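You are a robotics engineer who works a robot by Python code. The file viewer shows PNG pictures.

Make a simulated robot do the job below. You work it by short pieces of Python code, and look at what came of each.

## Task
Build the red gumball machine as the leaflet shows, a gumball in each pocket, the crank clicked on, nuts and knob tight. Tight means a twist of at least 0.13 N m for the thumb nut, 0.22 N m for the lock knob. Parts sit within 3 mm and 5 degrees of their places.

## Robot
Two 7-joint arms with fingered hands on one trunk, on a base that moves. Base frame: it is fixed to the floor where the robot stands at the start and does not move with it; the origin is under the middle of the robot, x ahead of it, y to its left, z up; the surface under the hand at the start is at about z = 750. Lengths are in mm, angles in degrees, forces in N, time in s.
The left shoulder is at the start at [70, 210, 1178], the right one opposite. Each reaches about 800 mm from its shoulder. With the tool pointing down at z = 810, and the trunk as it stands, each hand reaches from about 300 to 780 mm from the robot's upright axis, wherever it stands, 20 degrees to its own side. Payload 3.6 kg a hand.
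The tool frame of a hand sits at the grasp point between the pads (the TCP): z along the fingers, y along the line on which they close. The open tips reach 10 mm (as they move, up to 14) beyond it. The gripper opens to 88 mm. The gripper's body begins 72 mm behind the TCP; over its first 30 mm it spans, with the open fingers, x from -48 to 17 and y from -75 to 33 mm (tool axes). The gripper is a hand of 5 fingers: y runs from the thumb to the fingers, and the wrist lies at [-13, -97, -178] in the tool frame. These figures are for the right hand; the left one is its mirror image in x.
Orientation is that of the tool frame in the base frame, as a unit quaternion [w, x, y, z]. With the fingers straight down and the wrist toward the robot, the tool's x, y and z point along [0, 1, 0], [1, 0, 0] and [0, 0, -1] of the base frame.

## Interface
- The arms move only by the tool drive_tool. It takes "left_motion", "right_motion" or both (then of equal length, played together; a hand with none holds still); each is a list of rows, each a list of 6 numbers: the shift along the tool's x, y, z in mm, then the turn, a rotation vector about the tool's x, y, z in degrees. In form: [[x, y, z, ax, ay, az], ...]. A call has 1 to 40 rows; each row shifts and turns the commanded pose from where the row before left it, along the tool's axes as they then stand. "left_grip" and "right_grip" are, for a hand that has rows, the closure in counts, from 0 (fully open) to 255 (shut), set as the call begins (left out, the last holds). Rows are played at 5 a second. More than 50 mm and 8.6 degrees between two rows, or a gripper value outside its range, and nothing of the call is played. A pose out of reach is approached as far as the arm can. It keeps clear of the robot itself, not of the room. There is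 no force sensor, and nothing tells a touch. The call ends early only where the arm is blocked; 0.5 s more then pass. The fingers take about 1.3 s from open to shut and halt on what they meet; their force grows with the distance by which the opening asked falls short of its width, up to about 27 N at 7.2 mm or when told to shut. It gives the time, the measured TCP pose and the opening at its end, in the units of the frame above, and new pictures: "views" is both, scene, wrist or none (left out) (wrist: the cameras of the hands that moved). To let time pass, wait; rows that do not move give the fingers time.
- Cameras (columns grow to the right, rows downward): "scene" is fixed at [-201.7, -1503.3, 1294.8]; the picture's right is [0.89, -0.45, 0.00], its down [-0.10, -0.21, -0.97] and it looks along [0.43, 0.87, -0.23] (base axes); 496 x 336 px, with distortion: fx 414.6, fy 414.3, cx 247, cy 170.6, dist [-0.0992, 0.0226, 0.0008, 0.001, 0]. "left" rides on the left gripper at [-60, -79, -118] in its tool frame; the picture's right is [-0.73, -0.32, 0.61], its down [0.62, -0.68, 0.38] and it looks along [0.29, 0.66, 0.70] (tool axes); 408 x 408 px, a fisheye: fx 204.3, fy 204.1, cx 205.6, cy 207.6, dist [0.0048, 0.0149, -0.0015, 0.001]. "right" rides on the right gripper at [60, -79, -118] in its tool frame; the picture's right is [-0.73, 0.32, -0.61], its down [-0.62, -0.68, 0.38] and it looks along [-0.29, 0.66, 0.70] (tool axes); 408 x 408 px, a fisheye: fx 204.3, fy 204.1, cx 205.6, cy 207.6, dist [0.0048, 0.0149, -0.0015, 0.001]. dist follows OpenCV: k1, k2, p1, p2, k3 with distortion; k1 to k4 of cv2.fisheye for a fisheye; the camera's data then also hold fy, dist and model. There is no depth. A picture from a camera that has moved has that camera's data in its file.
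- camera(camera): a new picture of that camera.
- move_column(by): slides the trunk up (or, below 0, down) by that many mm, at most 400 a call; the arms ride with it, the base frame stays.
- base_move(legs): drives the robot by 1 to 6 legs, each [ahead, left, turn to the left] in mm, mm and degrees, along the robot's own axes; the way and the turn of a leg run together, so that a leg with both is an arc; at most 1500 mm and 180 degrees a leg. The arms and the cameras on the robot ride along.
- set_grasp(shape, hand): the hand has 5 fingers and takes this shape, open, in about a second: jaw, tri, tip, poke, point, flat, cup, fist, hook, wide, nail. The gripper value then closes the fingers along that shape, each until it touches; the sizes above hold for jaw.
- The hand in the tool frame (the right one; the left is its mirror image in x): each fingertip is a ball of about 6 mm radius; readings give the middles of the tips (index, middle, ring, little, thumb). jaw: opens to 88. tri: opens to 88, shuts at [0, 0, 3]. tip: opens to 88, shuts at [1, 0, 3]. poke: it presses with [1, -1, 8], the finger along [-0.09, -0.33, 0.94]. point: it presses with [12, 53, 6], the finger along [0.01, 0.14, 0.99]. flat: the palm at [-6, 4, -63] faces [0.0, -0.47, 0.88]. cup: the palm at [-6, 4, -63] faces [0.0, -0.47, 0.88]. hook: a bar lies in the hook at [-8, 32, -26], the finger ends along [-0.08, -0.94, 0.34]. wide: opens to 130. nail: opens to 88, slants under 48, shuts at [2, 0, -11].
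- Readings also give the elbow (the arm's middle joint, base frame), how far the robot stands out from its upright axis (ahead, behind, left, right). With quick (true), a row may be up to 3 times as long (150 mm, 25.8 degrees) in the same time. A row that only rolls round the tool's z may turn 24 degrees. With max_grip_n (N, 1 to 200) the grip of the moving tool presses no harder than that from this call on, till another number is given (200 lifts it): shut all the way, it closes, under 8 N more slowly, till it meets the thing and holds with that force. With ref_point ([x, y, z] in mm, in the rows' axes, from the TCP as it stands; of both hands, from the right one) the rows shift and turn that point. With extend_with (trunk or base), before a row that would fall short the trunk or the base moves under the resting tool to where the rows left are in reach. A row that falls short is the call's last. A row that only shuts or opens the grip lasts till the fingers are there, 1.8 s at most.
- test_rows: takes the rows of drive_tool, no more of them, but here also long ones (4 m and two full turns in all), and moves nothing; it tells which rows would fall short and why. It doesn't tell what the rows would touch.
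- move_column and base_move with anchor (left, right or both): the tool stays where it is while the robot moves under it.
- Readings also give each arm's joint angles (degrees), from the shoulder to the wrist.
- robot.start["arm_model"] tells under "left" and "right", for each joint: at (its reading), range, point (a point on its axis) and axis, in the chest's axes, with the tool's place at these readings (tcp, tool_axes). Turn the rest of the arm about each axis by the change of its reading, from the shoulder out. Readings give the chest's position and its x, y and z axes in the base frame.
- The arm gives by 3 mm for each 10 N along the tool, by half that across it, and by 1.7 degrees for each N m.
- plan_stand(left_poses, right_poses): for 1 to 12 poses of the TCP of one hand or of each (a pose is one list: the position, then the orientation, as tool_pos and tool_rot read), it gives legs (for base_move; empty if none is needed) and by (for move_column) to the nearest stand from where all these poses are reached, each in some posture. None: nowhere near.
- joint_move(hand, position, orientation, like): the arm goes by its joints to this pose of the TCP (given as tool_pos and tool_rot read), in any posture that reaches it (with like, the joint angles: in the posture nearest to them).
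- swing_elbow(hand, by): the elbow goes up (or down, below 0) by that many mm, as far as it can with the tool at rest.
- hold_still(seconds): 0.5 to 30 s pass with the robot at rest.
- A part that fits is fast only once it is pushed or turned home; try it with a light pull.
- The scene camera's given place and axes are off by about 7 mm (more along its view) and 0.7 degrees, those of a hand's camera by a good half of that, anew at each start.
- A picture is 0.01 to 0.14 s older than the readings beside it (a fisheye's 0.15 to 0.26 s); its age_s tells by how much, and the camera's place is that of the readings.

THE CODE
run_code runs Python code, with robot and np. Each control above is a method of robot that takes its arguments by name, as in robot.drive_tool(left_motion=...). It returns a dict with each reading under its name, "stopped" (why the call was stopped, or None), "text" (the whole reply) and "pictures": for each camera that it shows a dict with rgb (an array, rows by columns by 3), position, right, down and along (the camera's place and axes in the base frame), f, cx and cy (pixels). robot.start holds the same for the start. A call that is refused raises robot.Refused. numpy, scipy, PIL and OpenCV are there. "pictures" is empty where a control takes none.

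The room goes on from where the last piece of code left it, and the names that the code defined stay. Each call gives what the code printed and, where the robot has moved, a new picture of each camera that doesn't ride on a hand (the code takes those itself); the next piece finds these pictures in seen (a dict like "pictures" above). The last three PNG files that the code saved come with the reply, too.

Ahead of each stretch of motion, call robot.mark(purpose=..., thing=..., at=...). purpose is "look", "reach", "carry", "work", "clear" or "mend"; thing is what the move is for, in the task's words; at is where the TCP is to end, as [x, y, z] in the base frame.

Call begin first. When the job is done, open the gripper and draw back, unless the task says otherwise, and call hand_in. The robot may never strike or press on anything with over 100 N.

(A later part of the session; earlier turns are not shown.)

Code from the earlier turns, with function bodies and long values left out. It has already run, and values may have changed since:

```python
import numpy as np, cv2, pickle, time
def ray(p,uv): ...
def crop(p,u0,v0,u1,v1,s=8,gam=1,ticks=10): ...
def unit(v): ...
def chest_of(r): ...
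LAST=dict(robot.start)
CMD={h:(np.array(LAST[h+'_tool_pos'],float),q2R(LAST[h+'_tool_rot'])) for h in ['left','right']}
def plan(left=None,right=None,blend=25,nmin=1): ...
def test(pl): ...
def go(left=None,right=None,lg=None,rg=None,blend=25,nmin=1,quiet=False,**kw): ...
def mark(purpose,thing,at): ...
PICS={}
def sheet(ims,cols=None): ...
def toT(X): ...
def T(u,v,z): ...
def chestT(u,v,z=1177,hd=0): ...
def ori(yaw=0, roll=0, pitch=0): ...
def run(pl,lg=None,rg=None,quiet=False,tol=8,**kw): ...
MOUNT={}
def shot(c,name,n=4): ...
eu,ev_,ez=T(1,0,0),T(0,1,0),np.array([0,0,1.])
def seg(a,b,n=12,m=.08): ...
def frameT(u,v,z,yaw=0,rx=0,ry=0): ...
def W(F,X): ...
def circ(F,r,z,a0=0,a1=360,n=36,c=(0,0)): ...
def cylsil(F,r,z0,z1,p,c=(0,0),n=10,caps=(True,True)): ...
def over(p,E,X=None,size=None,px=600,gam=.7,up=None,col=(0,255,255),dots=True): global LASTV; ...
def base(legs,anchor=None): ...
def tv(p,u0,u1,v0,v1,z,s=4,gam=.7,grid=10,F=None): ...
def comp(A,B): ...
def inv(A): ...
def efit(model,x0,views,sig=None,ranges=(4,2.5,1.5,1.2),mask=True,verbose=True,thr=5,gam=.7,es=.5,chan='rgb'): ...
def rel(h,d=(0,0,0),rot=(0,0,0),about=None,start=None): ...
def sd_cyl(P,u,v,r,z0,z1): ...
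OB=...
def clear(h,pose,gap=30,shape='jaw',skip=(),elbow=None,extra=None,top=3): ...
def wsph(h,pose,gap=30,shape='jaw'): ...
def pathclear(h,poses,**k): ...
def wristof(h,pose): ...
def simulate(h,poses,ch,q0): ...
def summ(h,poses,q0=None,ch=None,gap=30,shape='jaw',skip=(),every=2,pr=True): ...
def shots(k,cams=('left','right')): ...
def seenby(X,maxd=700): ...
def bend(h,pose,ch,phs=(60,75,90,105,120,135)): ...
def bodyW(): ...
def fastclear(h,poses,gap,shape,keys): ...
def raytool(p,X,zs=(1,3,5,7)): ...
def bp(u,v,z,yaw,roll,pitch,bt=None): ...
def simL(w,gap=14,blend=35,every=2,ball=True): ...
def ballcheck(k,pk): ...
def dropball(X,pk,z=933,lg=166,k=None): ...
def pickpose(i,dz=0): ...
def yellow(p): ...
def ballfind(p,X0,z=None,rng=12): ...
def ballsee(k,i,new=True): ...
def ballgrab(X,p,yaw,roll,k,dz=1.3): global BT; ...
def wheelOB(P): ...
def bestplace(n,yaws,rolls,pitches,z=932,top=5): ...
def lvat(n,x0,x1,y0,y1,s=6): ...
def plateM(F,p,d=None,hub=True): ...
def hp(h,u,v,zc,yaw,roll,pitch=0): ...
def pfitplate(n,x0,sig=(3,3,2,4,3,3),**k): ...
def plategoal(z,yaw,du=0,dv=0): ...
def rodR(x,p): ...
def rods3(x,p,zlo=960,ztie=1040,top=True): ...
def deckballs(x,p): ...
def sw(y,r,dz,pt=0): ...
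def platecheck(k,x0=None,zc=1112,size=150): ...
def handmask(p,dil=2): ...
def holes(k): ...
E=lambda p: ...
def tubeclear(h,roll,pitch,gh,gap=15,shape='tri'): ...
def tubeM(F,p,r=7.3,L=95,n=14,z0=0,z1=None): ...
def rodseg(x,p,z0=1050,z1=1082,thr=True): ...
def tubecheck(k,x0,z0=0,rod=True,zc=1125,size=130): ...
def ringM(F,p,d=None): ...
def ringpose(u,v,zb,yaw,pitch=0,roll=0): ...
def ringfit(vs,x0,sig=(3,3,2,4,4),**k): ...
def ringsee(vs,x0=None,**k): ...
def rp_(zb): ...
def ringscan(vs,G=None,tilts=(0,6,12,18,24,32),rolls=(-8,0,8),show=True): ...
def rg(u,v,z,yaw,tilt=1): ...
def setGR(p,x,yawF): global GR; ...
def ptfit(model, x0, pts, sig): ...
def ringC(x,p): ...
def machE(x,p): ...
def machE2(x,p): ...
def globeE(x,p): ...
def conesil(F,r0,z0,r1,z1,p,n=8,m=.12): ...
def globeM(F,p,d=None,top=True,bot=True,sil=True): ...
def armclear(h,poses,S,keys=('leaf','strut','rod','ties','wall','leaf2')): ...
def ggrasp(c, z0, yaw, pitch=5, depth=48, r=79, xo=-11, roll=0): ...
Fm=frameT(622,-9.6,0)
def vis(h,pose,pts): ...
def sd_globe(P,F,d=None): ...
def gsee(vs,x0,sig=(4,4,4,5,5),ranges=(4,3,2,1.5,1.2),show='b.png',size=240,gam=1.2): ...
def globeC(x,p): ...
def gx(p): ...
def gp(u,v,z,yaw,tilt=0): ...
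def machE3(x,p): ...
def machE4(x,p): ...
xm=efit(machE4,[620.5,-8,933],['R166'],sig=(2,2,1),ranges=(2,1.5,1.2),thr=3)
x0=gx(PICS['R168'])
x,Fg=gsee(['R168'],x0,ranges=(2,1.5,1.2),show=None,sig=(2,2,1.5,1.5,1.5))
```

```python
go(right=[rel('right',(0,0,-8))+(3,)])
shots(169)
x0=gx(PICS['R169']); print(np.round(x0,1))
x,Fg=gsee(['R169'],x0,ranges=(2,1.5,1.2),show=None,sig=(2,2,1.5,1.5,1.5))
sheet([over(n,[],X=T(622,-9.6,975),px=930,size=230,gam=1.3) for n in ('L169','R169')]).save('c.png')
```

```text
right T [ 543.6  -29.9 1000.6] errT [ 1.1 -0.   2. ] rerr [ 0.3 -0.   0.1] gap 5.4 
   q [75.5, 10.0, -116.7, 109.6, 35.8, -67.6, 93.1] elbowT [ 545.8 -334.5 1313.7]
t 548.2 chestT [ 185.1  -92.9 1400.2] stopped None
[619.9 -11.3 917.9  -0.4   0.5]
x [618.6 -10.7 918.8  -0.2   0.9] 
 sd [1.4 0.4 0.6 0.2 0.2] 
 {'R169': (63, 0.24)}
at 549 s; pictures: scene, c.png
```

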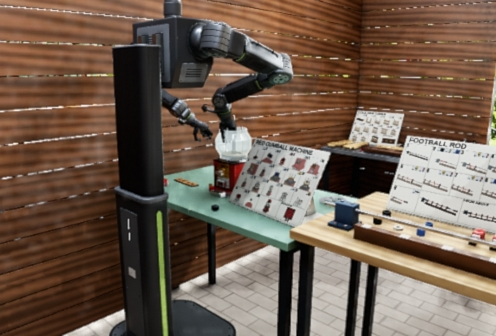

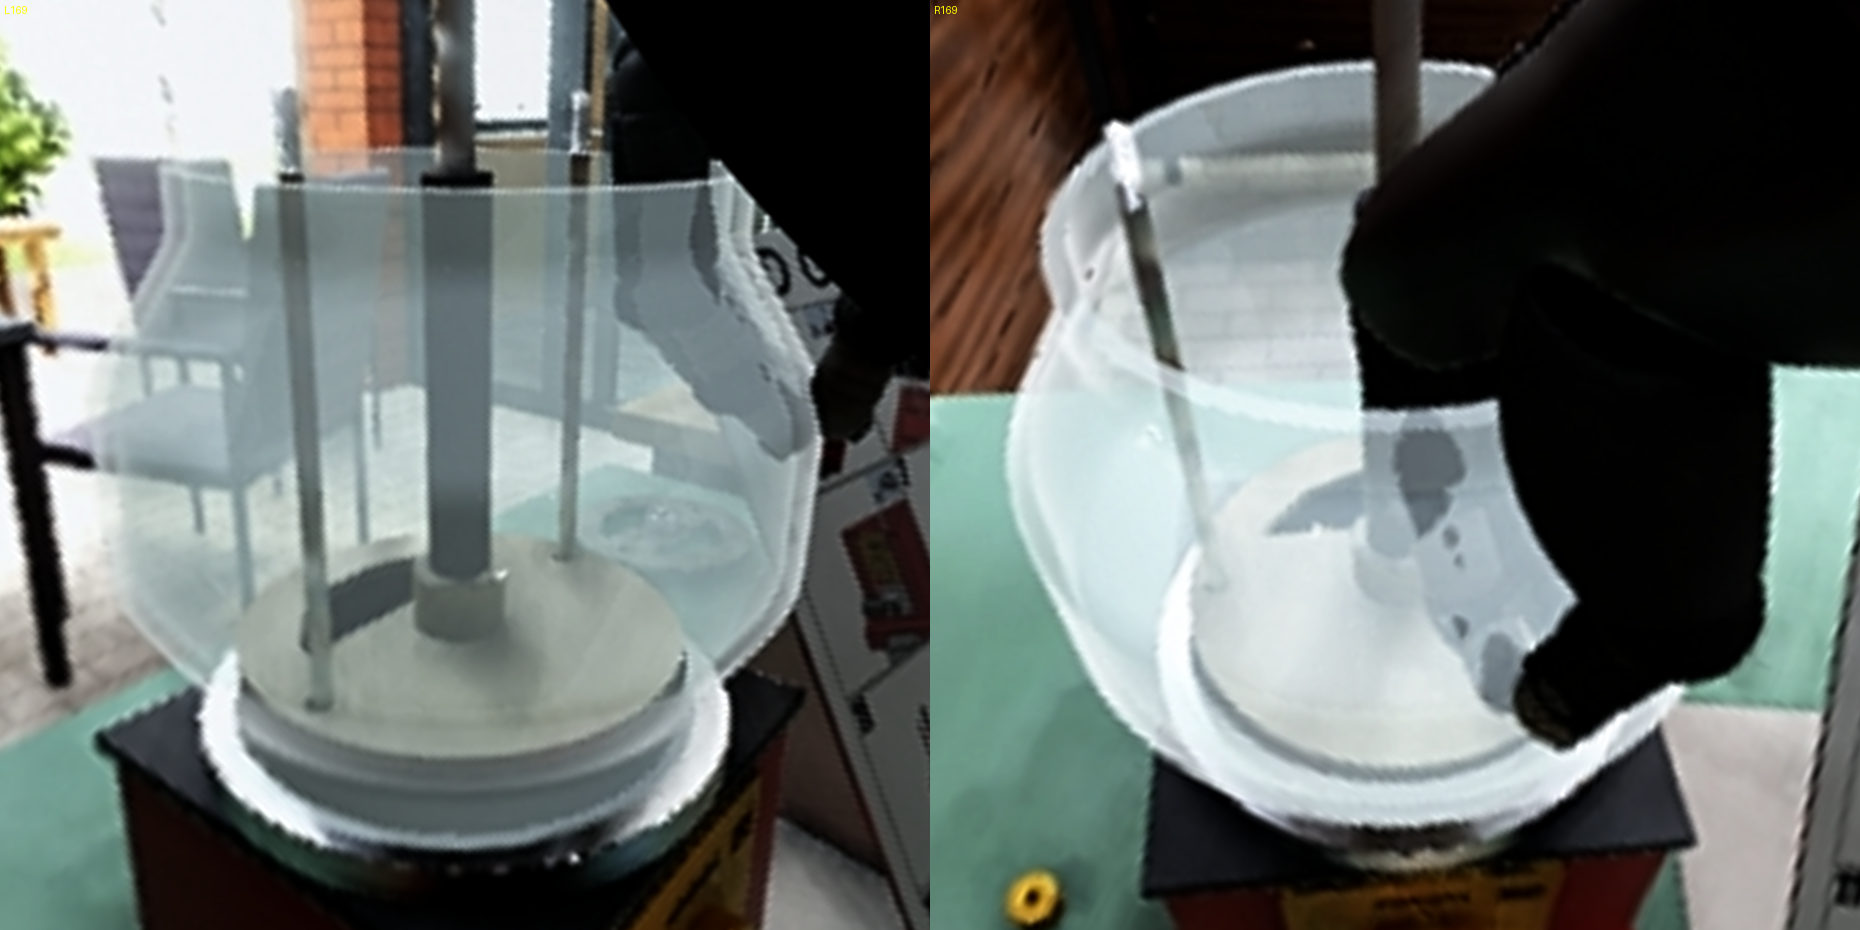

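```python
Fgs=frameT(622,-9.6,913)
OB['globe']=lambda P:sd_globe(P,frameT(622,-9.6,912.5))
Fg_r=frameT(618.6,-10.5,917)
for gap in (45,55,65):
    ps=[rel('right',(0,0,dz)) for dz in (5,15,25,35,45,55,65)]
    print(gap,fastclear('right',ps,gap,'jaw',['ties','rod','spacer']).min(0).round(),[round(float((lambda Sp:(sd_globe(Sp[:,:3],Fg_r)-Sp[:,3]).min())(wsph('right',p_,gap,'jaw')))) for p_ in ps])
mark('clear','globe',rel('right',(0,0,100))[0])
go(right=[rel('right',(0,0,2))+(3,)],rg=90,nmin=5)
print(LAST['right_fingertips'])
shots(170)
sheet([over(n,[],X=T(622,-9.6,975),px=930,size=230,gam=1.3) for n in ('L170','R170')]).save('c.png')
```

```text
45 [22. 29. 26.] [6, 7, 4, 3, 0, 0, 5]
55 [20. 27. 23.] [6, 8, 8, 7, 5, 5, 8]
65 [19. 25. 21.] [6, 9, 13, 11, 9, 9, 11]
right T [543.5 -30.3 999.6] errT [ 0.9 -0.4 -1. ] rerr [-0.  -0.2 -0.1] gap 55.6 
   q [75.4, 9.9, -116.7, 109.6, 36.0, -68.0, 93.0] elbowT [ 544.6 -332.4 1309.8]
t 551.6 chestT [ 185.3  -93.1 1400.9] stopped None
[[4.8, 34.0, 3.2], [-8.5, 34.0, 3.1], [-23.5, 35.6, 0.9], [-35.8, 35.6, -11.4], [0.0, -34.9, 1.8]]
at 552 s; pictures: scene, c.png
```

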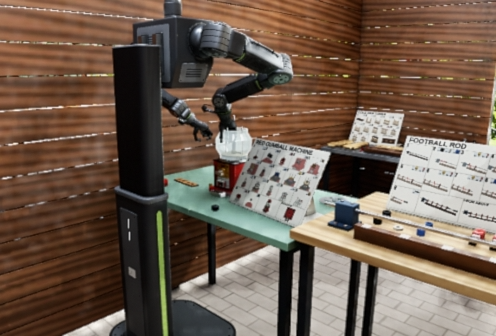

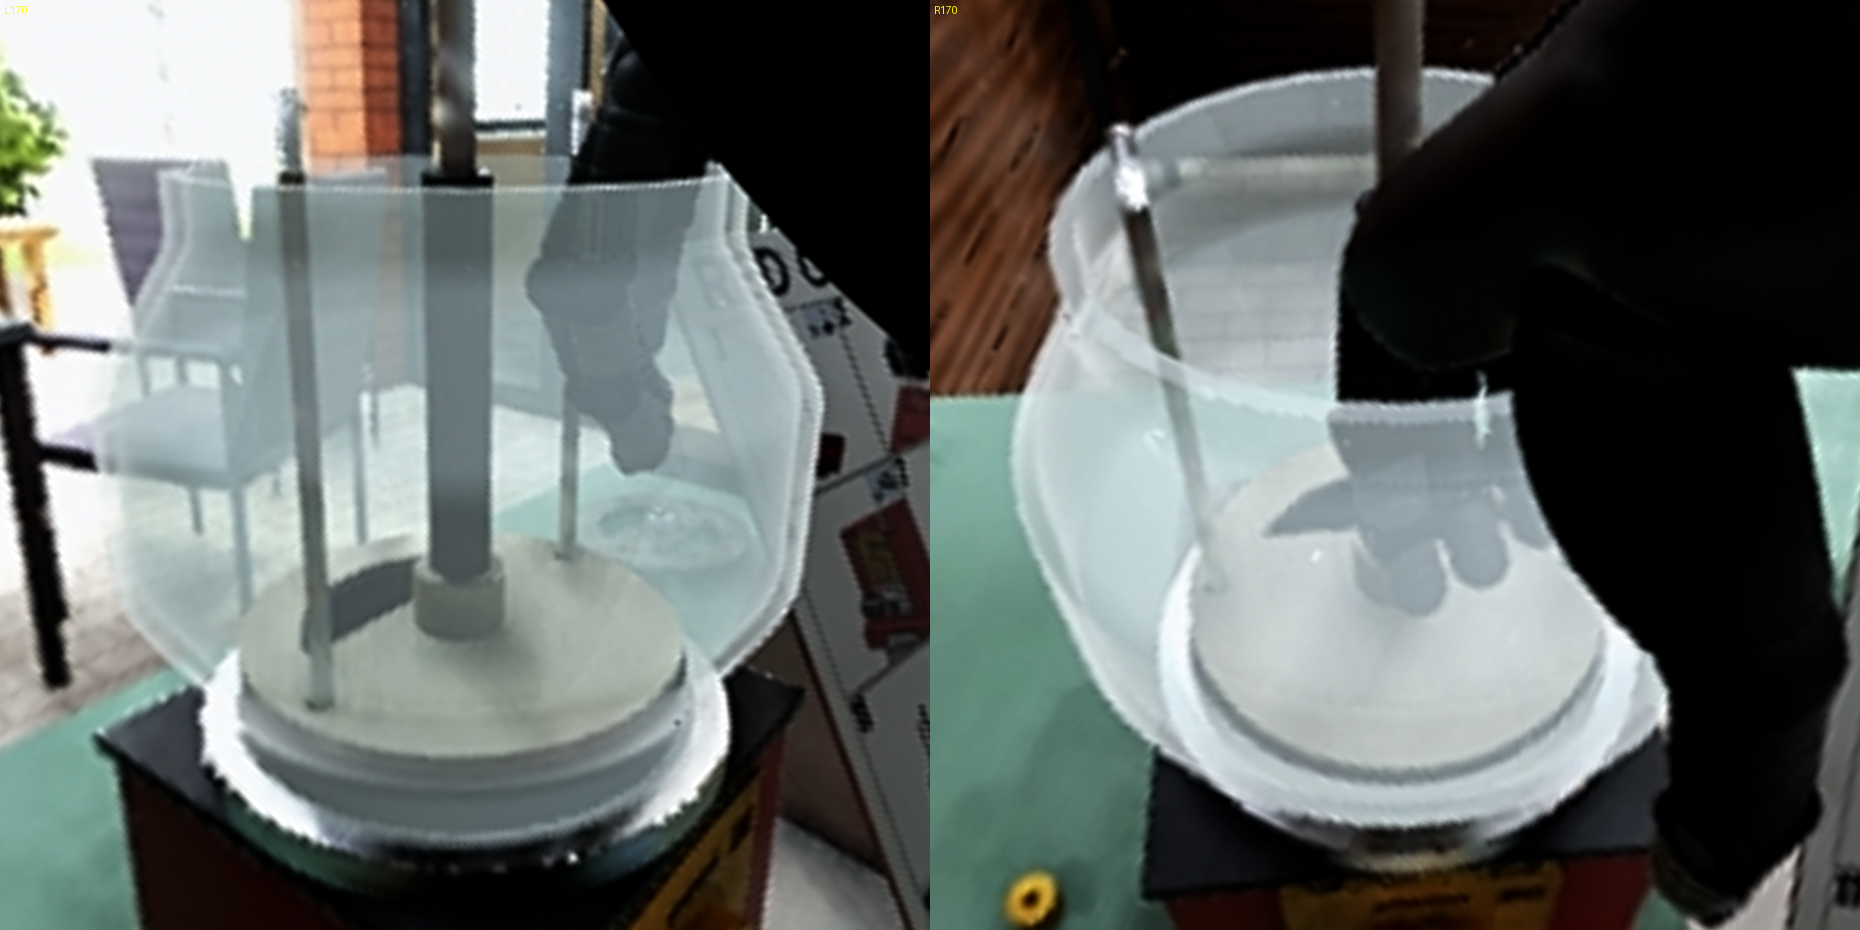

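```python
def retM(F,p,d=None,hub=True,rim=True):
    R,t,rw,c,rh,hh,ro=d if d is not None else DT
    q=F[1].T@(p['position']-F[0]); below=q[2]<0; z=0 if below else t
    a=np.degrees(np.arccos(c/rw)); y=rw*np.sin(np.radians(a))
    E=[circ(F,R,z,n=56)]
    for s,o in ((1,0),(-1,180)): E+=[circ(F,rw,z,o-a+3,o+a-3,20),W(F,seg((s*c,-y+3,z),(s*c,y-3,z),14,0))]
    E+=[circ(F,ro,z,n=8,c=(0,s*49.3)) for s in (1,-1)]
    if below: return E+[circ(F,4.7,0,n=10)]
    if hub: E+=[circ(F,rh,hh,n=18),circ(F,4.7,hh,n=10)]+cylsil(F,rh,t,hh,p,n=5,caps=(False,False))
    return E
DT=[64,3.5,41,17,12,20,3.1]
sheet([tv(PICS[n],700,880,-530,-350,754.5) for n in ('R159','R160','R163')],3).save('a.png')
```

```text
at 552 s; pictures: none, as the robot has not moved
```

```python
ims=[over(n,retM(frameT(785,-440,751,0),PICS[n]),px=620,size=190,gam=2.2,up=eu) for n in ('R159','R160','R163')]
sheet(ims,3).save('b.png')
```

```text
at 552 s; pictures: b.png
```

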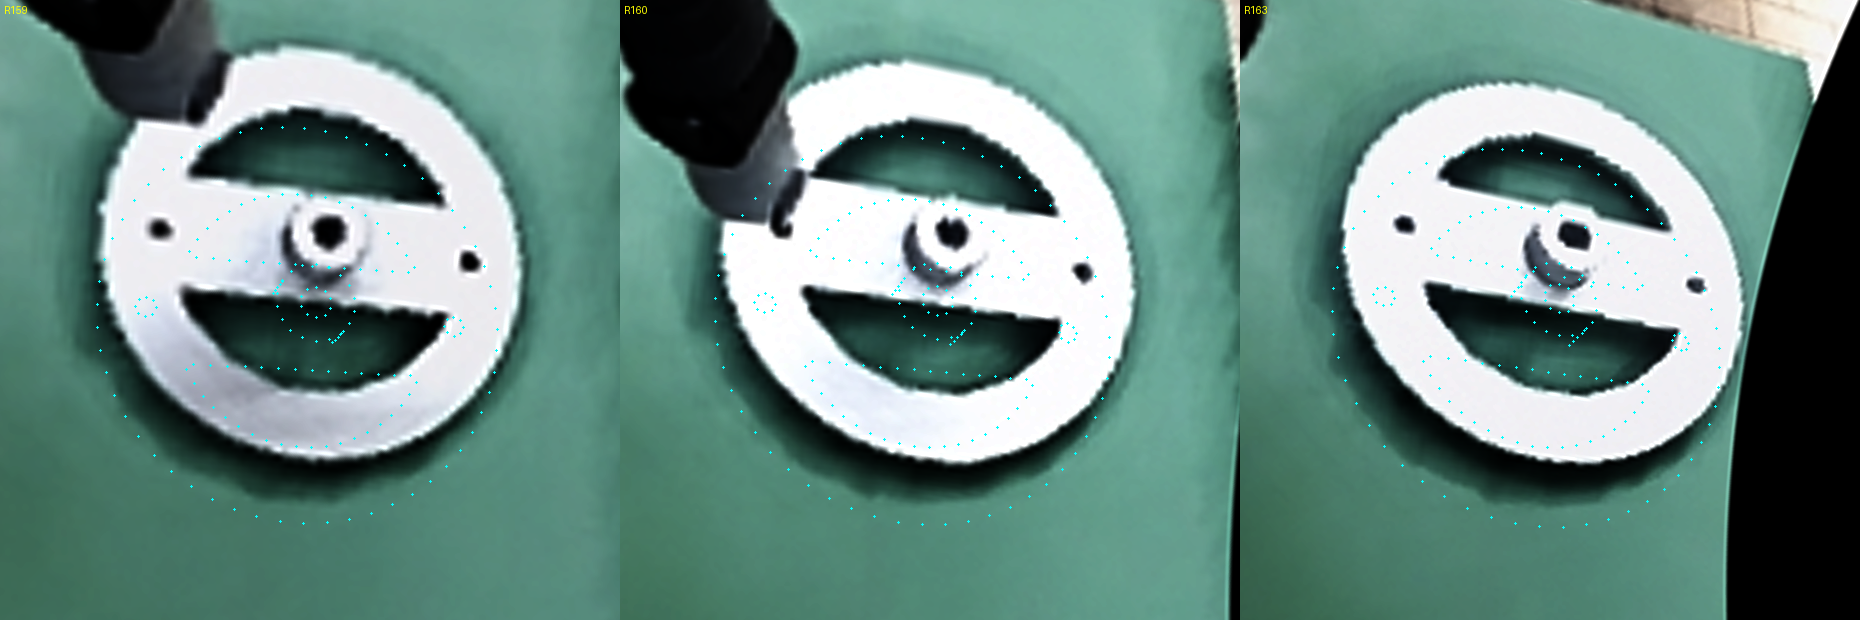

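```python
vs=['R159','R160','R161','R163']
x1=efit(lambda x,p:retM(frameT(x[0],x[1],x[2],x[3]),p,[67,3.5,45,17,12,20,3.1],hub=False),[807,-438,753,-2],vs,sig=(5,5,5,5),ranges=(5,3,2,1.5))
x2=efit(lambda x,p:retM(frameT(x[0],x[1],x[2],x[3]),p,[x[4],3.5,x[5],x[6],x[7],x[8],x[9]]),list(x1)+[67,45,17,12,20,3.1],vs,sig=(3,3,4,3,3,3,2,1,4,.5),ranges=(3,2,1.5,1.2))
DT=[x2[4],3.5,*x2[5:]]; Fr0=frameT(*x2[:4])
sheet([over(n,retM(Fr0,PICS[n]),px=620,size=170,gam=2.2,up=eu) for n in ('R159','R160','R163')]+[over(n,[],X=Fr0[0],px=620,size=170,gam=1.2) for n in ('L169','L11','L115')],3).save('b.png')
print(seenby(Fr0[0],600))
```

```text
x [ 804.6 -442.4  760.    -1.9] 
 sd [0.1 0.1 0.2 0.2] 
 {'R159': (128, 0.41), 'R160': (118, 0.33), 'R161': (111, 0.41), 'R163': (107, 0.32)}
x [ 806.1 -443.4  757.3   -1.8   67.6   46.1   18.6   11.9   17.6    2.6] 
 sd [0.2 0.1 0.4 0.2 0.1 0.1 0.1 0.1 0.2 0.1] 
 {'R159': (165, 0.28), 'R160': (152, 0.17), 'R161': (150, 0.27), 'R163': (143, 0.28)}
[(255, 'R161'), (272, 'R163'), (337, 'R160'), (409, 'R159'), (476, 'lf2'), (479, 'lf1'), (511, 'L11'), (512, 'L12'), (517, 'lf0'), (543, 'R11'), (544, 'L26'), (549, 'R5'), (567, 'L25')]
['R161', 'R163', 'R160', 'R159', 'lf2', 'lf1', 'L11', 'L12', 'lf0', 'R11', 'L26', 'R5', 'L25']
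at 552 s; pictures: b.png
```

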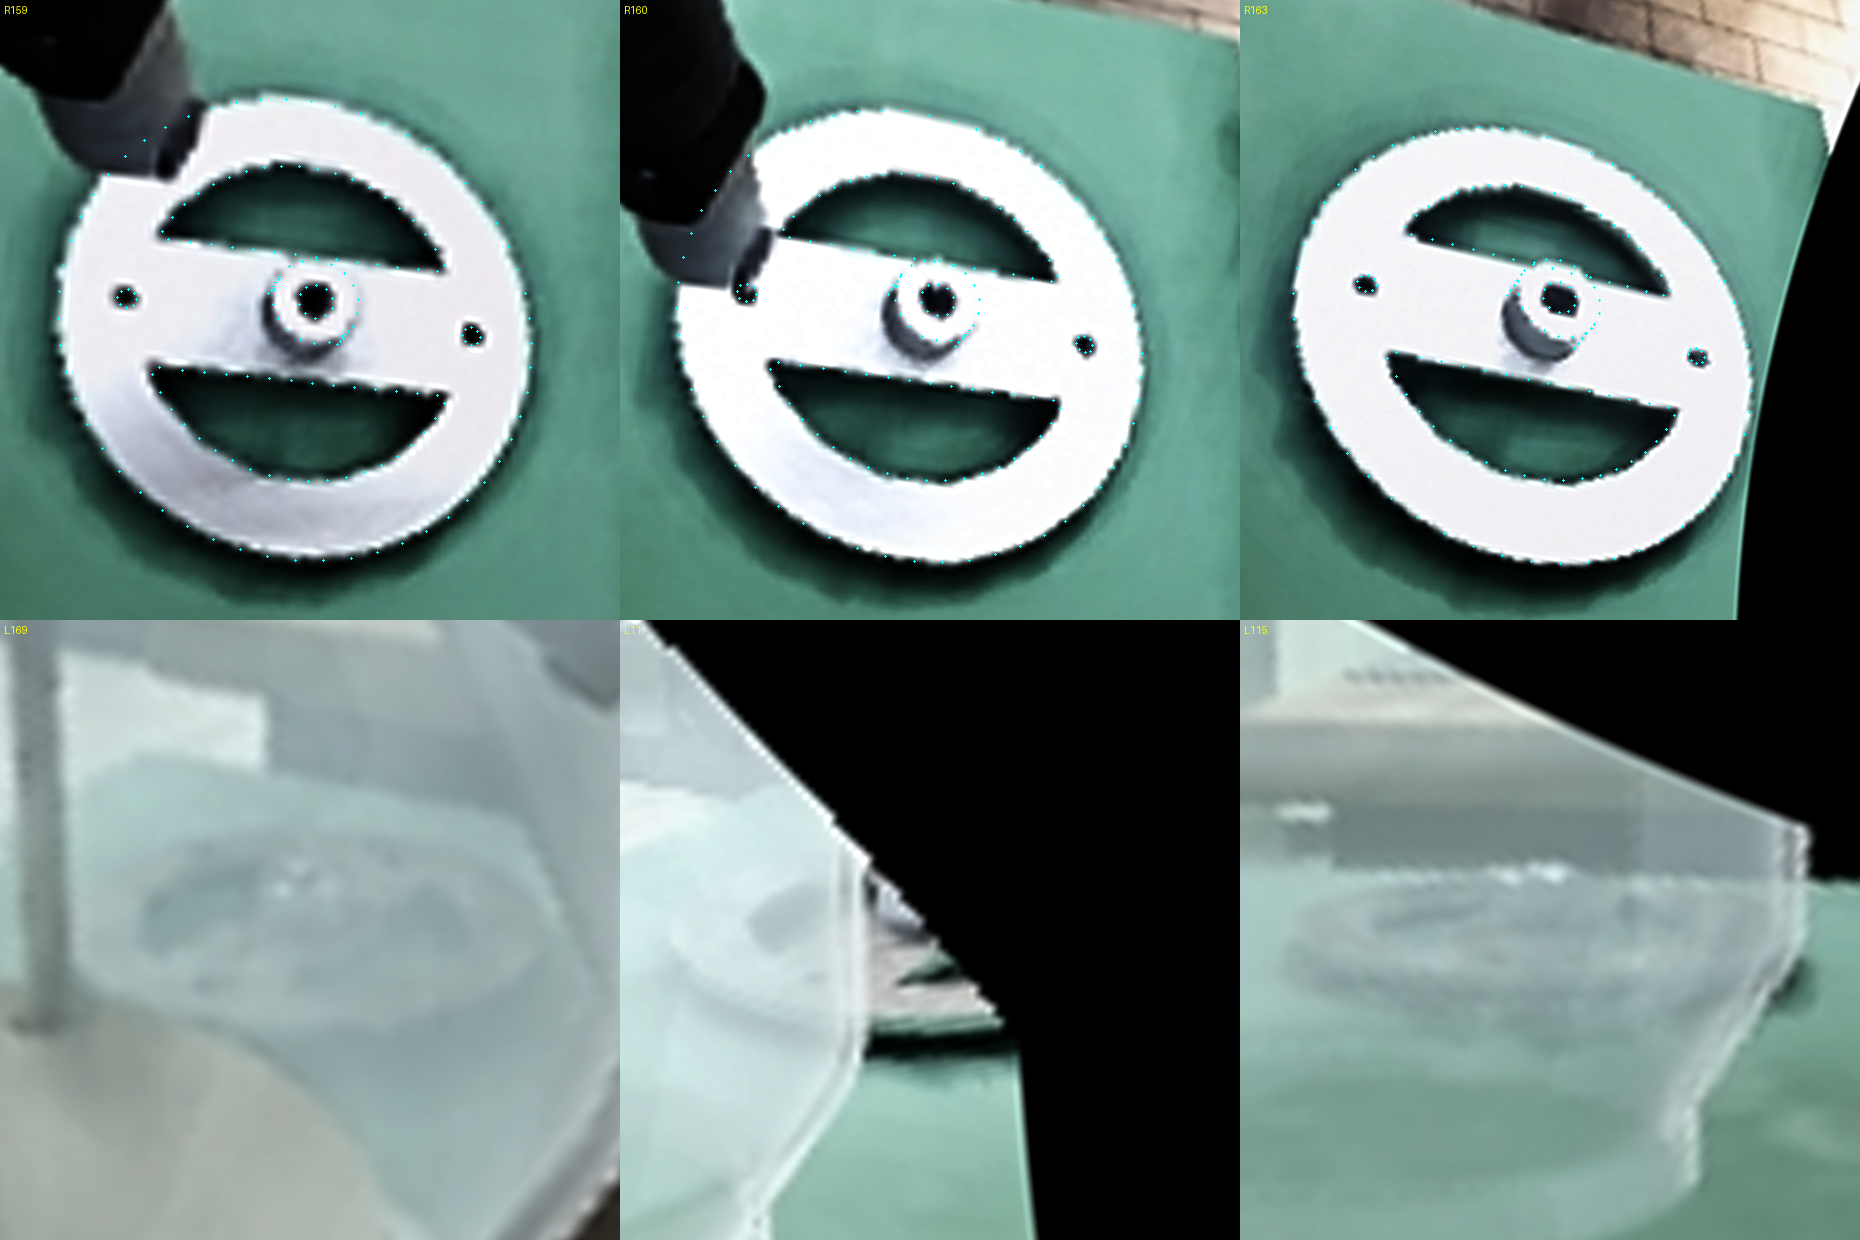

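```python
print(LAST['stands out'],LAST['robot x, y, heading'],toT(np.r_[LAST['robot x, y, heading'][:2],0]))
print({k:v for k,v in LAST.items() if 'chest' in k})
rC=x2[:2]; q0=LAST['right_joint angles']
def elb(h,pose,ch,ph):
    S=ch[0]+ch[1]@np.array([68,210 if h=='left' else -210,0]); Wp=wristof(h,pose); d=np.linalg.norm(Wp-S)
    a=(Wp-S)/d; up=unit(ez-a*a[2]); side=np.cross(up,a)*(1 if h=='left' else -1); t=(d*d+308.3**2-293**2)/(2*d); r=np.sqrt(max(308.3**2-t*t,1))
    return S+a*t+r*(np.cos(np.radians(ph))*up+np.sin(np.radians(ph))*side),d
for hd in (0,10,20):
  for cv in (-94,-170,-250):
    for psi in (45,60,75):
        P=hp('right',*rC,768.5,psi,4,5); out=[]
        for cz in (1400,1350,1300,1250,1200,1150):
            ch=chestT(214,cv,cz,hd); E,d=elb('right',P,ch,75)
            if d<580:
                out=(cz,round(d),bend('right',P,ch)[0],armclear('right',[P],[toT(E)])[:2],bend('right',hp('right',622,-9.6,1135,psi+5,4,5),chestT(214,cv,max(cz,1300),hd))); break
        print(hd,cv,psi,out)
```

```text
[446.0, 267.0, 562.0, 302.0] [200.8, -28.6, 19.5] [179.7 -94.    0. ]
{'chest position': [205.7, -25.9, 1400.9], 'chest axes': [[0.9421, 0.3354, -0.0023], [-0.3355, 0.9421, -0.0014], [0.0017, 0.0021, 1.0]]}
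0 -94 45 (1150, 565, 47, [((-36, 0), 'leaf'), ((23, 0), 'strut')], (41, 376))
0 -94 60 []
0 -94 75 []
0 -170 45 (1200, 560, 37, [((-17, 0), 'leaf'), ((37, 0), 'strut')], (44, 425))
0 -170 60 (1150, 561, 50, [((-25, 0), 'leaf'), ((41, 0), 'strut')], (40, 437))
0 -170 75 []
0 -250 45 (1250, 570, 30, [((4, 0), 'leaf'), ((46, 0), 'strut')], (47, 483))
0 -250 60 (1200, 565, 42, [((6, 0), 'leaf'), ((55, 0), 'strut')], (43, 493))
0 -250 75 (1150, 566, 54, [((0, 0), 'leaf'), ((57, 0), 'leaf2')], (45, 508))
10 -94 45 (1200, 561, 43, [((-19, 0), 'leaf'), ((33, 0), 'strut')], (42, 339))
10 -94 60 (1150, 561, 55, [((-28, 0), 'leaf'), ((34, 0), 'strut')], (37, 353))
10 -94 75 []
10 -170 45 (1250, 559, 33, [((0, 0), 'leaf'), ((43, 0), 'strut')], (45, 389))
10 -170 60 (1250, 577, 47, [((6, 0), 'leaf'), ((53, 0), 'strut')], (39, 400))
10 -170 75 (1200, 573, 58, [((-2, 0), 'leaf'), ((55, 0), 'strut')], (38, 417))
10 -250 45 (1300, 571, 26, [((19, 0), 'leaf'), ((52, 0), 'strut')], (48, 449))
10 -250 60 (1250, 560, 37, [((22, 0), 'leaf'), ((55, 0), 'leaf2')], (42, 458))
10 -250 75 (1250, 579, 51, [((20, 0), 'leaf'), ((71, 0), 'strut')], (41, 473))
20 -94 45 (1250, 568, 42, [((-4, 0), 'leaf'), ((39, 0), 'strut')], (43, 301))
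20 -94 60 (1200, 564, 53, [((-10, 0), 'leaf'), ((43, 0), 'strut')], (36, 315))
20 -94 75 (1150, 563, 65, [((-19, 0), 'leaf'), ((42, 0), 'strut')], (35, 333))
20 -170 45 (1300, 568, 33, [((15, 0), 'leaf'), ((48, 0), 'strut')], (47, 352))
20 -170 60 (1250, 558, 43, [((12, 0), 'leaf'), ((57, 0), 'strut')], (39, 362))
20 -170 75 (1250, 576, 56, [((17, 0), 'leaf'), ((65, 0), 'strut')], (36, 379))
20 -250 45 (1300, 549, 22, [((27, 0), 'leaf'), ((55, 0), 'strut')], (49, 414))
20 -250 60 (1300, 566, 35, [((33, 0), 'leaf'), ((68, 0), 'strut')], (42, 422))
20 -250 75 (1250, 556, 45, [((33, 0), 'leaf'), ((52, 0), 'leaf2')], (39, 436))
at 552 s; pictures: none, as the robot has not moved
```

```python
print(robot.start['stands out'])
p=shot('scene','S170') or PICS['S170']
p=PICS['S170']
crop(p,90,200,400,336,6,.6,20).save('a.png')
```

```text
[508.0, 267.0, 540.0, 337.0]
at 552 s; pictures: a.png
```

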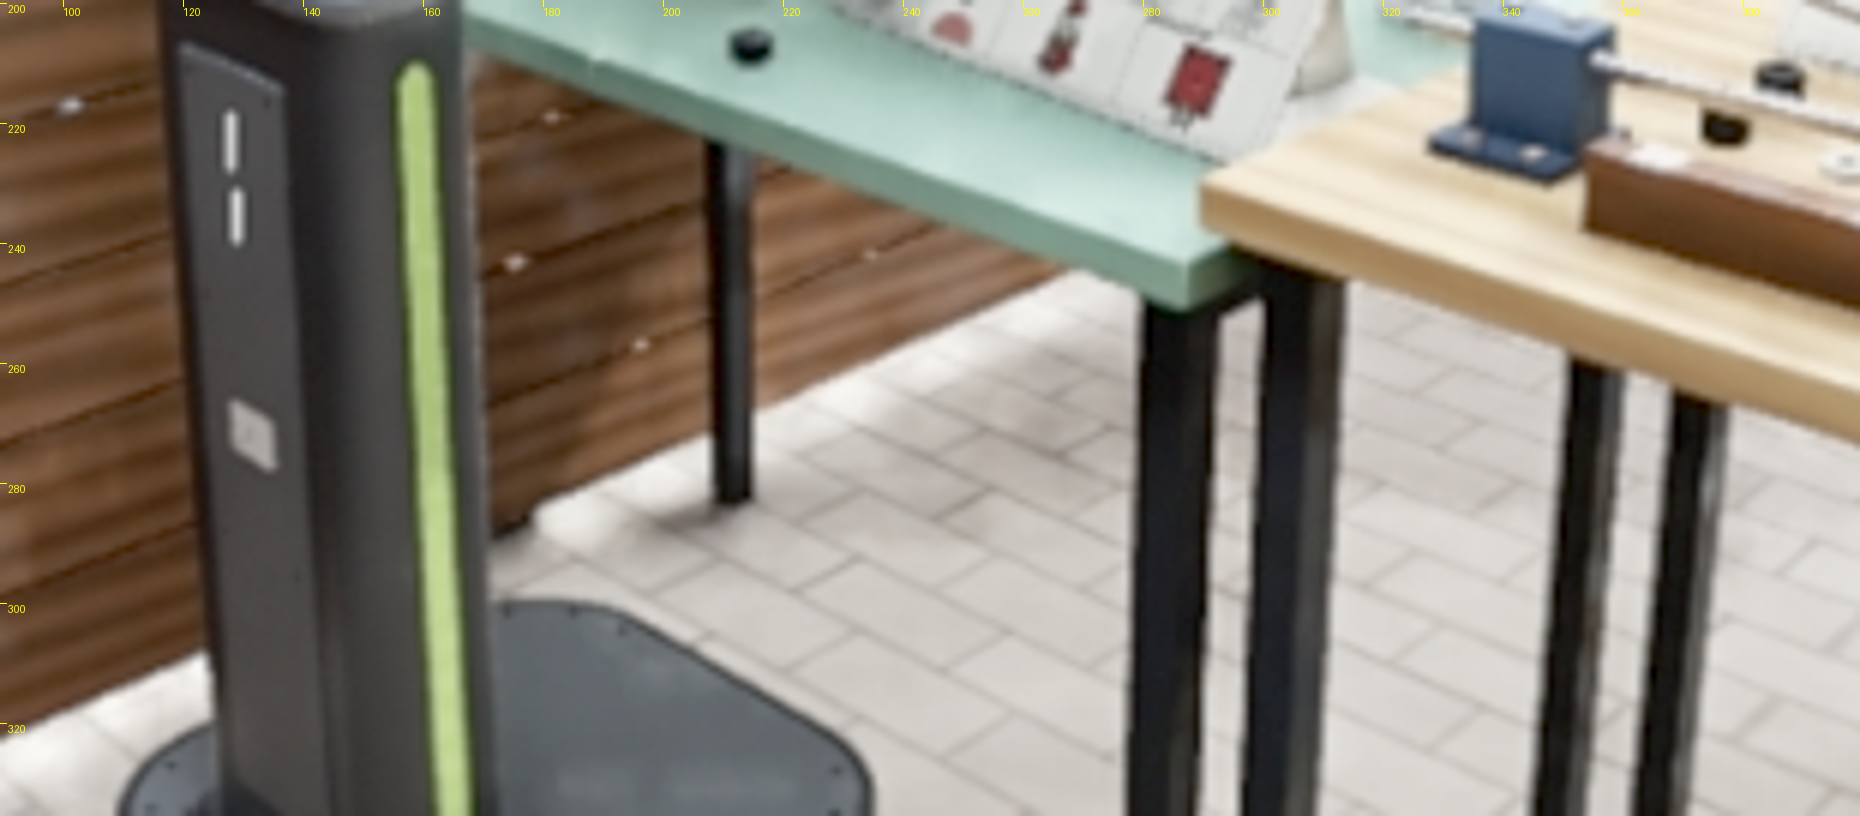

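```python
p=PICS['S170']; o=toT(p['position'])
def hitv(px,v): d=toT(ray(p,np.array(px,float))); return (o+d*(v-o[1])/d[1]).round()
def hitz(px,z): d=toT(ray(p,np.array(px,float))); return (o+d*(z-o[2])/d[2]).round()
for v in (-94-40,-94-70,-94-100): print('column',hitv((167,215),v),hitv((141,215),v),hitv((170,290),v))
print('corner',hitz((287,243),751),'leg',hitv((280,260),-525),hitv((292,260),-545))
for z in (150,200,250): print('base',z,hitz((235,332),z),hitz((228,320),z),hitz((195,303),z),hitz((178,299),z),hitz((109,335),z))
```

```text
column [ 132. -134.  780.] [  23. -134.  805.] [ 134. -134.  470.]
column [ 111. -164.  793.] [   5. -164.  817.] [ 114. -164.  490.]
column [  91. -194.  805.] [ -12. -194.  830.] [  94. -194.  511.]
corner [ 315. -555.  751.] leg [ 320. -525.  677.] [ 360. -545.  671.]
base 150 [ 452. -174.  150.] [493. -82. 150.] [472. 143. 150.] [431. 233. 150.] [ 17. 188. 150.]
base 200 [ 402. -225.  200.] [ 442. -137.  200.] [421.  78. 200.] [382. 164. 200.] [-14. 121. 200.]
base 250 [ 352. -276.  250.] [ 390. -193.  250.] [371.  13. 250.] [333.  95. 250.] [-45.  54. 250.]
at 552 s; pictures: none, as the robot has not moved
```

```python
for cu,cv in ((284,-170),(284,-210),(284,-250),(300,-210)):
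    for psi in (45,60,75):
        P=hp('right',*rC,768.5,psi,4,5); out=[]
        for cz in (1400,1350,1325,1300,1275,1250,1200,1150):
            ch=chestT(cu,cv,cz,0); E,d=elb('right',P,ch,75)
            if d<578:
                out=(cz,round(d),bend('right',P,ch)[0],armclear('right',[P],[toT(E)])[:2],clear('right',P,gap=40,shape='tri',top=2,skip=('table',)),[bend('right',hp('right',622,-9.6,z_,psi+5,4,5),ch) for z_ in (1135,1053)],bend('left',CMD['left'],ch)); break
        print(cu,cv,psi,out)
```

```text
284 -170 45 (1325, 572, 29, [((23, 0), 'leaf'), ((53, 0), 'strut')], [(57, 'strut'), (95, 'wood')], [(46, 376), (42, 386)], (5, 297))
284 -170 60 (1300, 574, 40, [((26, 0), 'leaf'), ((64, 0), 'strut')], [(64, 'strut'), (93, 'wood')], [(41, 387), (35, 391)], (6, 282))
284 -170 75 (1275, 577, 52, [((28, 0), 'leaf'), ((72, 0), 'strut')], [(76, 'strut'), (94, 'wood')], [(40, 404), (32, 403)], (7, 268))
284 -210 45 (1325, 564, 24, [((29, 0), 'leaf'), ((55, 0), 'strut')], [(57, 'strut'), (95, 'wood')], [(47, 408), (42, 417)], (7, 323))
284 -210 60 (1300, 565, 35, [((33, 0), 'leaf'), ((68, 0), 'strut')], [(64, 'strut'), (93, 'wood')], [(42, 417), (35, 421)], (9, 309))
284 -210 75 (1275, 568, 46, [((35, 0), 'leaf'), ((70, 0), 'leaf2')], [(76, 'strut'), (94, 'wood')], [(42, 433), (34, 432)], (11, 297))
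284 -250 45 (1350, 575, 22, [((36, 0), 'leaf'), ((58, 0), 'strut')], [(57, 'strut'), (95, 'wood')], [(46, 442), (41, 455)], (14, 367))
284 -250 60 (1325, 575, 33, [((41, 0), 'leaf'), ((65, 0), 'leaf2')], [(64, 'strut'), (93, 'wood')], [(41, 449), (34, 456)], (15, 352))
284 -250 75 (1300, 577, 44, [((45, 0), 'leaf'), ((63, 0), 'leaf2')], [(76, 'strut'), (94, 'wood')], [(41, 462), (33, 465)], (16, 340))
300 -210 45 (1350, 569, 23, [((35, 0), 'leaf'), ((57, 0), 'strut')], [(57, 'strut'), (95, 'wood')], [(47, 400), (42, 414)], (7, 333))
300 -210 60 (1325, 569, 34, [((40, 0), 'leaf'), ((71, 0), 'strut')], [(64, 'strut'), (93, 'wood')], [(40, 407), (35, 415)], (8, 317))
300 -210 75 (1300, 570, 44, [((44, 0), 'leaf'), ((73, 0), 'leaf2')], [(76, 'strut'), (94, 'wood')], [(39, 421), (31, 424)], (10, 303))
at 552 s; pictures: none, as the robot has not moved
```

```python
chN=chestT(295,-215,1312); ch=chest_of(LAST); SH=chN[0]-ch[0]; print(toT(SH))
qL=LAST['left_joint angles']
pts=np.vstack([circ(Fm,68,1045,n=12),circ(Fm,68,1125,n=12)])
res=[]
for cu,cv,cz in [(u_,v_,z_) for u_ in (500,530,560,590) for v_ in (130,160,190) for z_ in (1075,1095)]:
 for yaw in (-20,-35,-50,-65):
  for roll in (-15,0,15,30):
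   for pitch in (-15,-30,-45,-60):
    R=ori(yaw,roll,pitch); c=T(cu,cv,cz); P=(c-R@MOUNT['left'][0],R)
    if vis('left',P,pts)<1: continue
    Sp=wsph('left',P,24,'tip'); cl=float((sd_cyl(Sp[:,:3],622,-9.6,84,900,1300)-Sp[:,3]).min())
    if cl<35: continue
    Pb=(P[0]-SH,R); M=(CMD['left'][0]*.5+Pb[0]*.5,ori(yaw*.5-19,roll/2+5,pitch/2-4))
    S=simulate('left',[M,Pb],ch,qL)
    if S[-1,7]>1 or S[:,9].max()>440: continue
    res.append((S[-1,5],cu,cv,cz,yaw,roll,pitch,toT(P[0]).round(),round(cl),S[-1].round(0)))
res.sort(key=lambda r:r[0]); print(len(res))
for r in res[:12]+res[-6:]: print(r[1:])
```

```text
[ 109.7 -121.9  -88.9]
27
(500, 190, 1075, -35, 15, -60, array([ 648.,  154., 1099.]), 64, array([  -7.,  108.,  -61.,  114., -117.,  -76.,  170.,    0.,  274.,  415., 1469.]))
(530, 190, 1095, -50, 15, -45, array([ 669.,  126., 1084.]), 38, array([ -38.,  126.,  -36.,  115., -111.,  -75.,  171.,    0.,  372.,  375., 1517.]))
(530, 190, 1075, -50, 15, -45, array([ 669.,  126., 1064.]), 38, array([ -40.,  120.,  -33.,  112., -114.,  -72.,  171.,    0.,  362.,  388., 1495.]))
(500, 190, 1075, -35, 30, -60, array([ 643.,  148., 1113.]), 51, array([  14.,  109.,  -77.,  119., -123.,  -69.,  158.,    0.,  241.,  415., 1473.]))
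(500, 190, 1095, -35, 30, -60, array([ 643.,  148., 1133.]), 51, array([  17.,  112.,  -77.,  121., -123.,  -68.,  160.,    0.,  232.,  410., 1489.]))
(530, 190, 1075, -35, 30, -60, array([ 673.,  148., 1113.]), 55, array([  15.,  106.,  -71.,  116., -122.,  -65.,  161.,    0.,  247.,  418., 1459.]))
(500, 190, 1095, -35, 15, -45, array([ 651.,  164., 1084.]), 71, array([   2.,  113.,  -66.,  120., -114.,  -58.,  171.,    0.,  261.,  408., 1498.]))
(500, 190, 1075, -35, 15, -45, array([ 651.,  164., 1064.]), 71, array([   8.,  109.,  -71.,  117., -117.,  -56.,  171.,    0.,  252.,  415., 1473.]))
(500, 190, 1095, -50, 15, -30, array([ 638.,  140., 1050.]), 41, array([ -23.,  122.,  -46.,  121., -115.,  -54.,  170.,    0.,  328.,  387., 1526.]))
(500, 190, 1075, -35, 30, -45, array([ 651.,  164., 1081.]), 63, array([  20.,  111.,  -79.,  122., -116.,  -53.,  155.,    0.,  230.,  413., 1480.]))
(500, 190, 1095, -35, 30, -45, array([ 651.,  164., 1101.]), 63, array([  23.,  114.,  -80.,  124., -117.,  -51.,  158.,    0.,  218.,  408., 1493.]))
(500, 160, 1075, -35, 15, -45, array([ 651.,  134., 1064.]), 41, array([  14.,  107.,  -74.,  123., -115.,  -51.,  166.,    0.,  245.,  417., 1465.]))
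(560, 190, 1095, -50, 0, -45, array([ 695.,  122., 1067.]), 53, array([ -56.,   74.,   29.,  106.,   -3.,   42.,   63.,    0.,  206.,  414., 1339.]))
(560, 190, 1075, -50, 0, -45, array([ 695.,  122., 1047.]), 53, array([ -47.,   71.,   19.,  104.,   -7.,   43.,   64.,    0.,  206.,  409., 1320.]))
(530, 190, 1095, -50, 0, -45, array([ 665.,  122., 1067.]), 39, array([ -51.,   60.,   32.,  110.,  -23.,   46.,   78.,    0.,  159.,  389., 1295.]))
(530, 190, 1075, -50, 0, -45, array([ 665.,  122., 1047.]), 39, array([ -48.,   60.,   27.,  108.,  -24.,   47.,   76.,    0.,  163.,  387., 1286.]))
(500, 190, 1075, -35, -15, -45, array([ 643.,  152., 1033.]), 67, array([ -45.,   40.,   35.,  109.,  -43.,   48.,  103.,    0.,  113.,  327., 1226.]))
(530, 190, 1075, -50, 0, -60, array([ 667.,  120., 1084.]), 40, array([ -34.,   44.,   29.,  105.,  -29.,   60.,   82.,    0.,  154.,  338., 1212.]))
at 552 s; pictures: none, as the robot has not moved
```

```python
pts=np.vstack([circ(Fm,68,1045,n=12),circ(Fm,68,1122,n=12),[T(622,-9.6,1140)]])
for cam,e in [((470,160,1130),(-38,10,-14)),((480,160,1125),(-38,10,-20)),((490,150,1125),(-35,10,-20)),((490,160,1125),(-42,15,-20)),((500,160,1120),(-42,15,-25))]:
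    R=ori(*e); P=(T(*cam)-R@MOUNT['left'][0],R); Sp=wsph('left',P,24,'tip'); cl=float((sd_cyl(Sp[:,:3],622,-9.6,70,900,1300)-Sp[:,3]).min())
    q=simulate('left',[P,P],ch,qL)[-1]; out=[q[:7].round()]
    for t in np.linspace(0,1,8)[1:]:
        q=simulate('left',[P],chestT(185+110*t,-93-122*t,1401),q[:7])[-1]
    out.append(q.round())
    for t in np.linspace(0,1,5)[1:]:
        q=simulate('left',[P],chestT(295,-215,1401-89*t),q[:7])[-1]
    print(cam,e,toT(P[0]).round(),vis('left',P,pts),round(cl),out,q.round())
```

```text
(470, 160, 1130) (-38, 10, -14) [ 599.  155. 1046.] 0.96 66 [array([ 46.,  80., -88., 125.,   2., -22.,  56.]), array([  45.,  104., -102.,  123., -112.,  -13.,  161.,    0.,  324.,  298., 1432.])] [   7.  123.  -66.  134. -105.  -24.  168.    0.  357.  265. 1457.]
(480, 160, 1125) (-38, 10, -20) [ 615.  148. 1053.] 1.0 61 [array([ 39.,  79., -81., 122., -12., -17.,  67.]), array([  15.,  102.,  -78.,  121., -109.,  -25.,  161.,    0.,  359.,  299., 1441.])] [  -1.  123.  -61.  132. -104.  -34.  168.    0.  380.  265. 1457.]
(490, 150, 1125) (-35, 10, -20) [ 626.  145. 1053.] 0.92 59 [array([ 40.,  77., -81., 122., -10., -21.,  67.]), array([  21.,  101.,  -81.,  122., -100.,  -23.,  154.,    0.,  356.,  300., 1433.])] [  15.  118.  -69.  133. -102.  -23.  166.    0.  342.  277. 1431.]
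(490, 160, 1125) (-42, 15, -20) [ 628.  143. 1059.] 1.0 53 [array([ 44.,  78., -84., 122.,  -8., -17.,  59.]), array([  18.,  102.,  -77.,  122., -110.,  -23.,  157.,    0.,  358.,  300., 1438.])] [   7.  120.  -63.  132. -109.  -27.  167.    0.  359.  272. 1445.]
(500, 160, 1120) (-42, 15, -25) [ 641.  136. 1064.] 1.0 50 [array([ 36.,  76., -75., 119., -22., -13.,  70.]), array([ -12.,  103.,  -51.,  119., -108.,  -34.,  157.,    0.,  390.,  298., 1444.])] [ -10.  123.  -53.  130. -103.  -41.  164.    0.  406.  263. 1456.]
at 552 s; pictures: none, as the robot has not moved
```

```python
SH=T(111,-112,-90); PSI=55
Pr=hp('right',*rC,768.5,PSI,4,5); Pb=(Pr[0]+T(0,0,235)-SH,Pr[1]); print(toT(Pb[0]))
wr=[rel('right',(0,0,50))+(12,),rel('right',(-3,-4,92))+(18,),(T(570,-150,1115),ori(40,2,6)),Pb]
PLb=(T(585,255,1046),ori(-38,10,-14))
pl=plan(left=[PLb],right=wr,blend=20); print(len(pl['right']))
SL=summ('left',pl['left'],gap=24,shape='tip',every=6); SR=summ('right',pl['right'],gap=56,every=3)
print([round(float((lambda Sp:(sd_globe(Sp[:,:3],Fg_r)-Sp[:,3]).min())(wsph('right',p_,56,'jaw')))) for p_ in pl['right'][:9]])
print(armclear('left',pl['left'],SL),armclear('right',pl['right'],SR))
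ride=lambda P:[(P[0]+SH*[1,1,0]*t,P[1]) for t in np.linspace(0,1,8)]+[(P[0]+SH*[1,1,t],P[1]) for t in np.linspace(0,1,4)]
print(pathclear('left',ride(PLb),gap=24,shape='tip'),pathclear('right',ride(Pb),gap=88))
print(test(pl)[:40])
```

```text
[ 695.4 -331.3 1096.5]
16
left
[[  41.1   73.4  -89.7  115.3   -2.5  -22.2   57.5    0.   328.4  401.4 1314. ]
 [  41.3   81.4  -87.9  116.7   -3.7  -14.2   59.3    0.1  302.4  414.6 1345.5]
 [  39.5   88.6  -83.9  116.5  -10.2   -5.4   66.7    0.2  277.7  421.6 1374.9]
 [  46.4   91.4  -89.9  116.   -33.5   -1.8   90.5    0.3  268.   423.  1386. ]]
[((64, 0), 'globe'), ((96, 0), 'ties'), ((108, 0), 'ring'), ((108, 0), 'wheel'), ((110, 0), 'deck')]
right
[[  76.1    9.8 -116.3  110.1   37.   -68.2   92.8    0.1  548.1 -331.1 1314.9]
 [  81.4   10.2 -114.7  114.4   41.9  -69.9   93.4    0.3  554.7 -332.8 1342.8]
 [  88.7   13.1 -112.2  120.9   48.3  -70.9   93.     0.   558.1 -347.4 1382.8]
 [  97.4   40.3 -120.   130.5   47.3  -49.5   68.1    0.1  503.8 -483.7 1418.6]
 [ 106.1   51.4 -132.   115.7   77.   -28.4   21.6    0.   459.5 -530.7 1439.8]
 [  98.5   56.1 -124.1   95.3  114.8  -34.8  -31.5    0.   445.3 -545.7 1413.1]]
[((2, 3), 'globe'), ((20, 0), 'ties'), ((23, 0), 'spacer'), ((27, 0), 'rod'), ((58, 0), 'wheel')]
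[8, 10, 8, 5, 5, 16, 32, 40, 53]
[((48, 15), 'wall'), ((180, 0), 'ties'), ((211, 0), 'rod'), ((343, 0), 'leaf')] [((107, 0), 'rod'), ((128, 0), 'ties'), ((183, 0), 'leaf'), ((264, 15), 'leaf2')]
[((62, 11), 'globe'), ((82, 11), 'deck'), ((88, 11), 'body'), ((95, 10), 'ties'), ((99, 11), 'ring')] [((97, 0), 'leaf'), ((128, 11), 'leaf2'), ((152, 11), 'strut'), ((224, 0), 'globe'), ((225, 11), 'wood')]
16 rows: every row is in reach
left fingertips at the last pose, as now bent (base frame): [[480.0, 427.0, 1059.0], [455.0, 442.0, 1084.0], [455.0, 454.0, 1093.0], [456.0, 463.0, 1099.0], [447.0, 440.0, 1052.0]]
right fingertips at the last pose, as now bent (base frame): [[771.0, -46.0, 1092.0], [784.0, -50.0, 1091.0], [798.0, -53.0, 1092.0], [812.0, -54.0, 1103.0], [757.0, -114.0, 1099.0]]
every row is in reach
left fingertips at
at 552 s; pictures: scene
```

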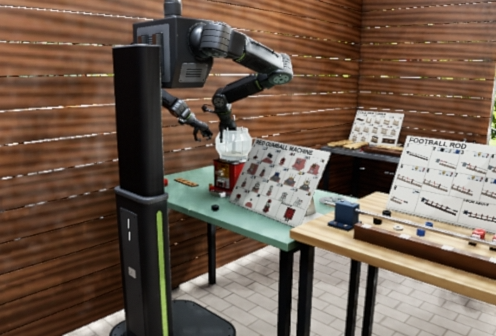

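```python
PLb=(T(565,245,1040),ori(-22,5,-4))
wr=[rel('right',(2,1,25))+(12,),rel('right',(2,1,55))+(14,),rel('right',(-2,-3,92))+(18,),(T(570,-150,1115),ori(40,2,6)),Pb]
pl=plan(left=[PLb],right=wr,blend=15); print(len(pl['right']))
SL=summ('left',pl['left'],gap=24,shape='tip',every=6); print(pathclear('left',ride(PLb),gap=24,shape='tip'))
print([round(float((lambda Sp:(sd_globe(Sp[:,:3],Fg_r)-Sp[:,3]).min())(wsph('right',p_,56,'jaw')))) for p_ in pl['right'][:9]], pathclear('right',pl['right'],gap=56))
assert SL[:,5].max()<-12
run(pl)
```

```text
16
left
[[  41.3   73.3  -89.8  115.6   -1.8  -23.1   57.6    0.1  328.9  401.2 1313.7]
 [  43.7   80.5  -90.   120.2    4.9  -24.1   58.     0.1  307.   413.4 1343.5]
 [  46.3   87.6  -89.7  123.6   14.1  -24.4   55.9    0.1  282.4  421.  1372.2]
 [  47.1   90.6  -89.1  124.7   18.9  -24.5   54.2    0.1  271.6  422.7 1383.5]]
[((64, 0), 'globe'), ((95, 0), 'ties'), ((108, 0), 'ring'), ((108, 0), 'wheel'), ((110, 0), 'deck')]
[((45, 11), 'globe'), ((62, 11), 'ties'), ((70, 11), 'deck'), ((75, 11), 'body'), ((83, 11), 'ring')]
[8, 11, 10, 7, 8, 19, 34, 40, 55] [((4, 3), 'globe'), ((19, 1), 'ties'), ((22, 1), 'spacer'), ((24, 2), 'rod'), ((58, 0), 'wheel')]
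left T [ 565.8  244.8 1039.7] errT [ 0.8 -0.2 -0.3] rerr [ 0.2 -0.2 -0.2] gap 23.1 
   q [45.4, 90.1, -88.1, 124.3, 16.8, -24.4, 55.5] elbowT [ 270.6  422.7 1384.7]
right T [ 695.7 -332.5 1098.7] errT [ 0.3 -1.2  2.2] rerr [-0.2  0.  -0.1] gap 55.6 
   q [93.1, 58.0, -116.5, 95.4, 109.7, -37.9, -29.1] elbowT [ 436.4 -551.4 1402.8]
t 556.0 chestT [ 183.5  -94.2 1404.5] stopped None
at 556 s; pictures: scene
```

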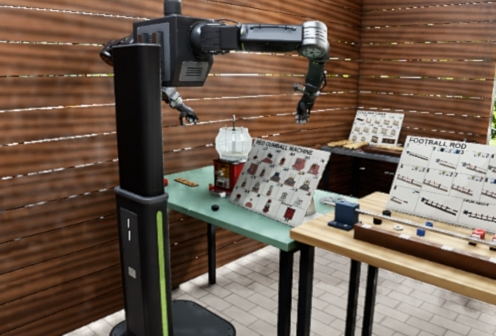

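```python
mark('reach','retainer plate',Pr[0])
base([[111,-112,0]])
print(clear('left',rel('left',(0,0,-90)),gap=24,shape='tip',top=3), clear('right',rel('right',(0,0,-90)),gap=88,top=3))
```

```text
left T [ 675.4  134.  1040.1] errT [0. 0. 0.] rerr [0. 0. 0.] gap 23.1 
   q [45.4, 90.1, -88.1, 124.3, 16.7, -24.4, 55.5] elbowT [ 382.6  309.9 1385.1]
right T [ 805.4 -443.3 1099.2] errT [0. 0. 0.] rerr [0. 0. 0.] gap 55.6 
   q [93.2, 58.0, -116.5, 95.5, 109.6, -37.9, -29.0] elbowT [ 551.9 -664.9 1402.8]
t 558.3 chestT [ 294.  -203.6 1403.8] stopped None
[574.0, 267.0, 583.0, 529.0] [343.8, -93.9, 19.6]
[(46, 'globe'), (63, 'ties'), (70, 'deck')] [(130, 'leaf2'), (153, 'strut'), (159, 'leaf')]
at 558 s; pictures: scene
```

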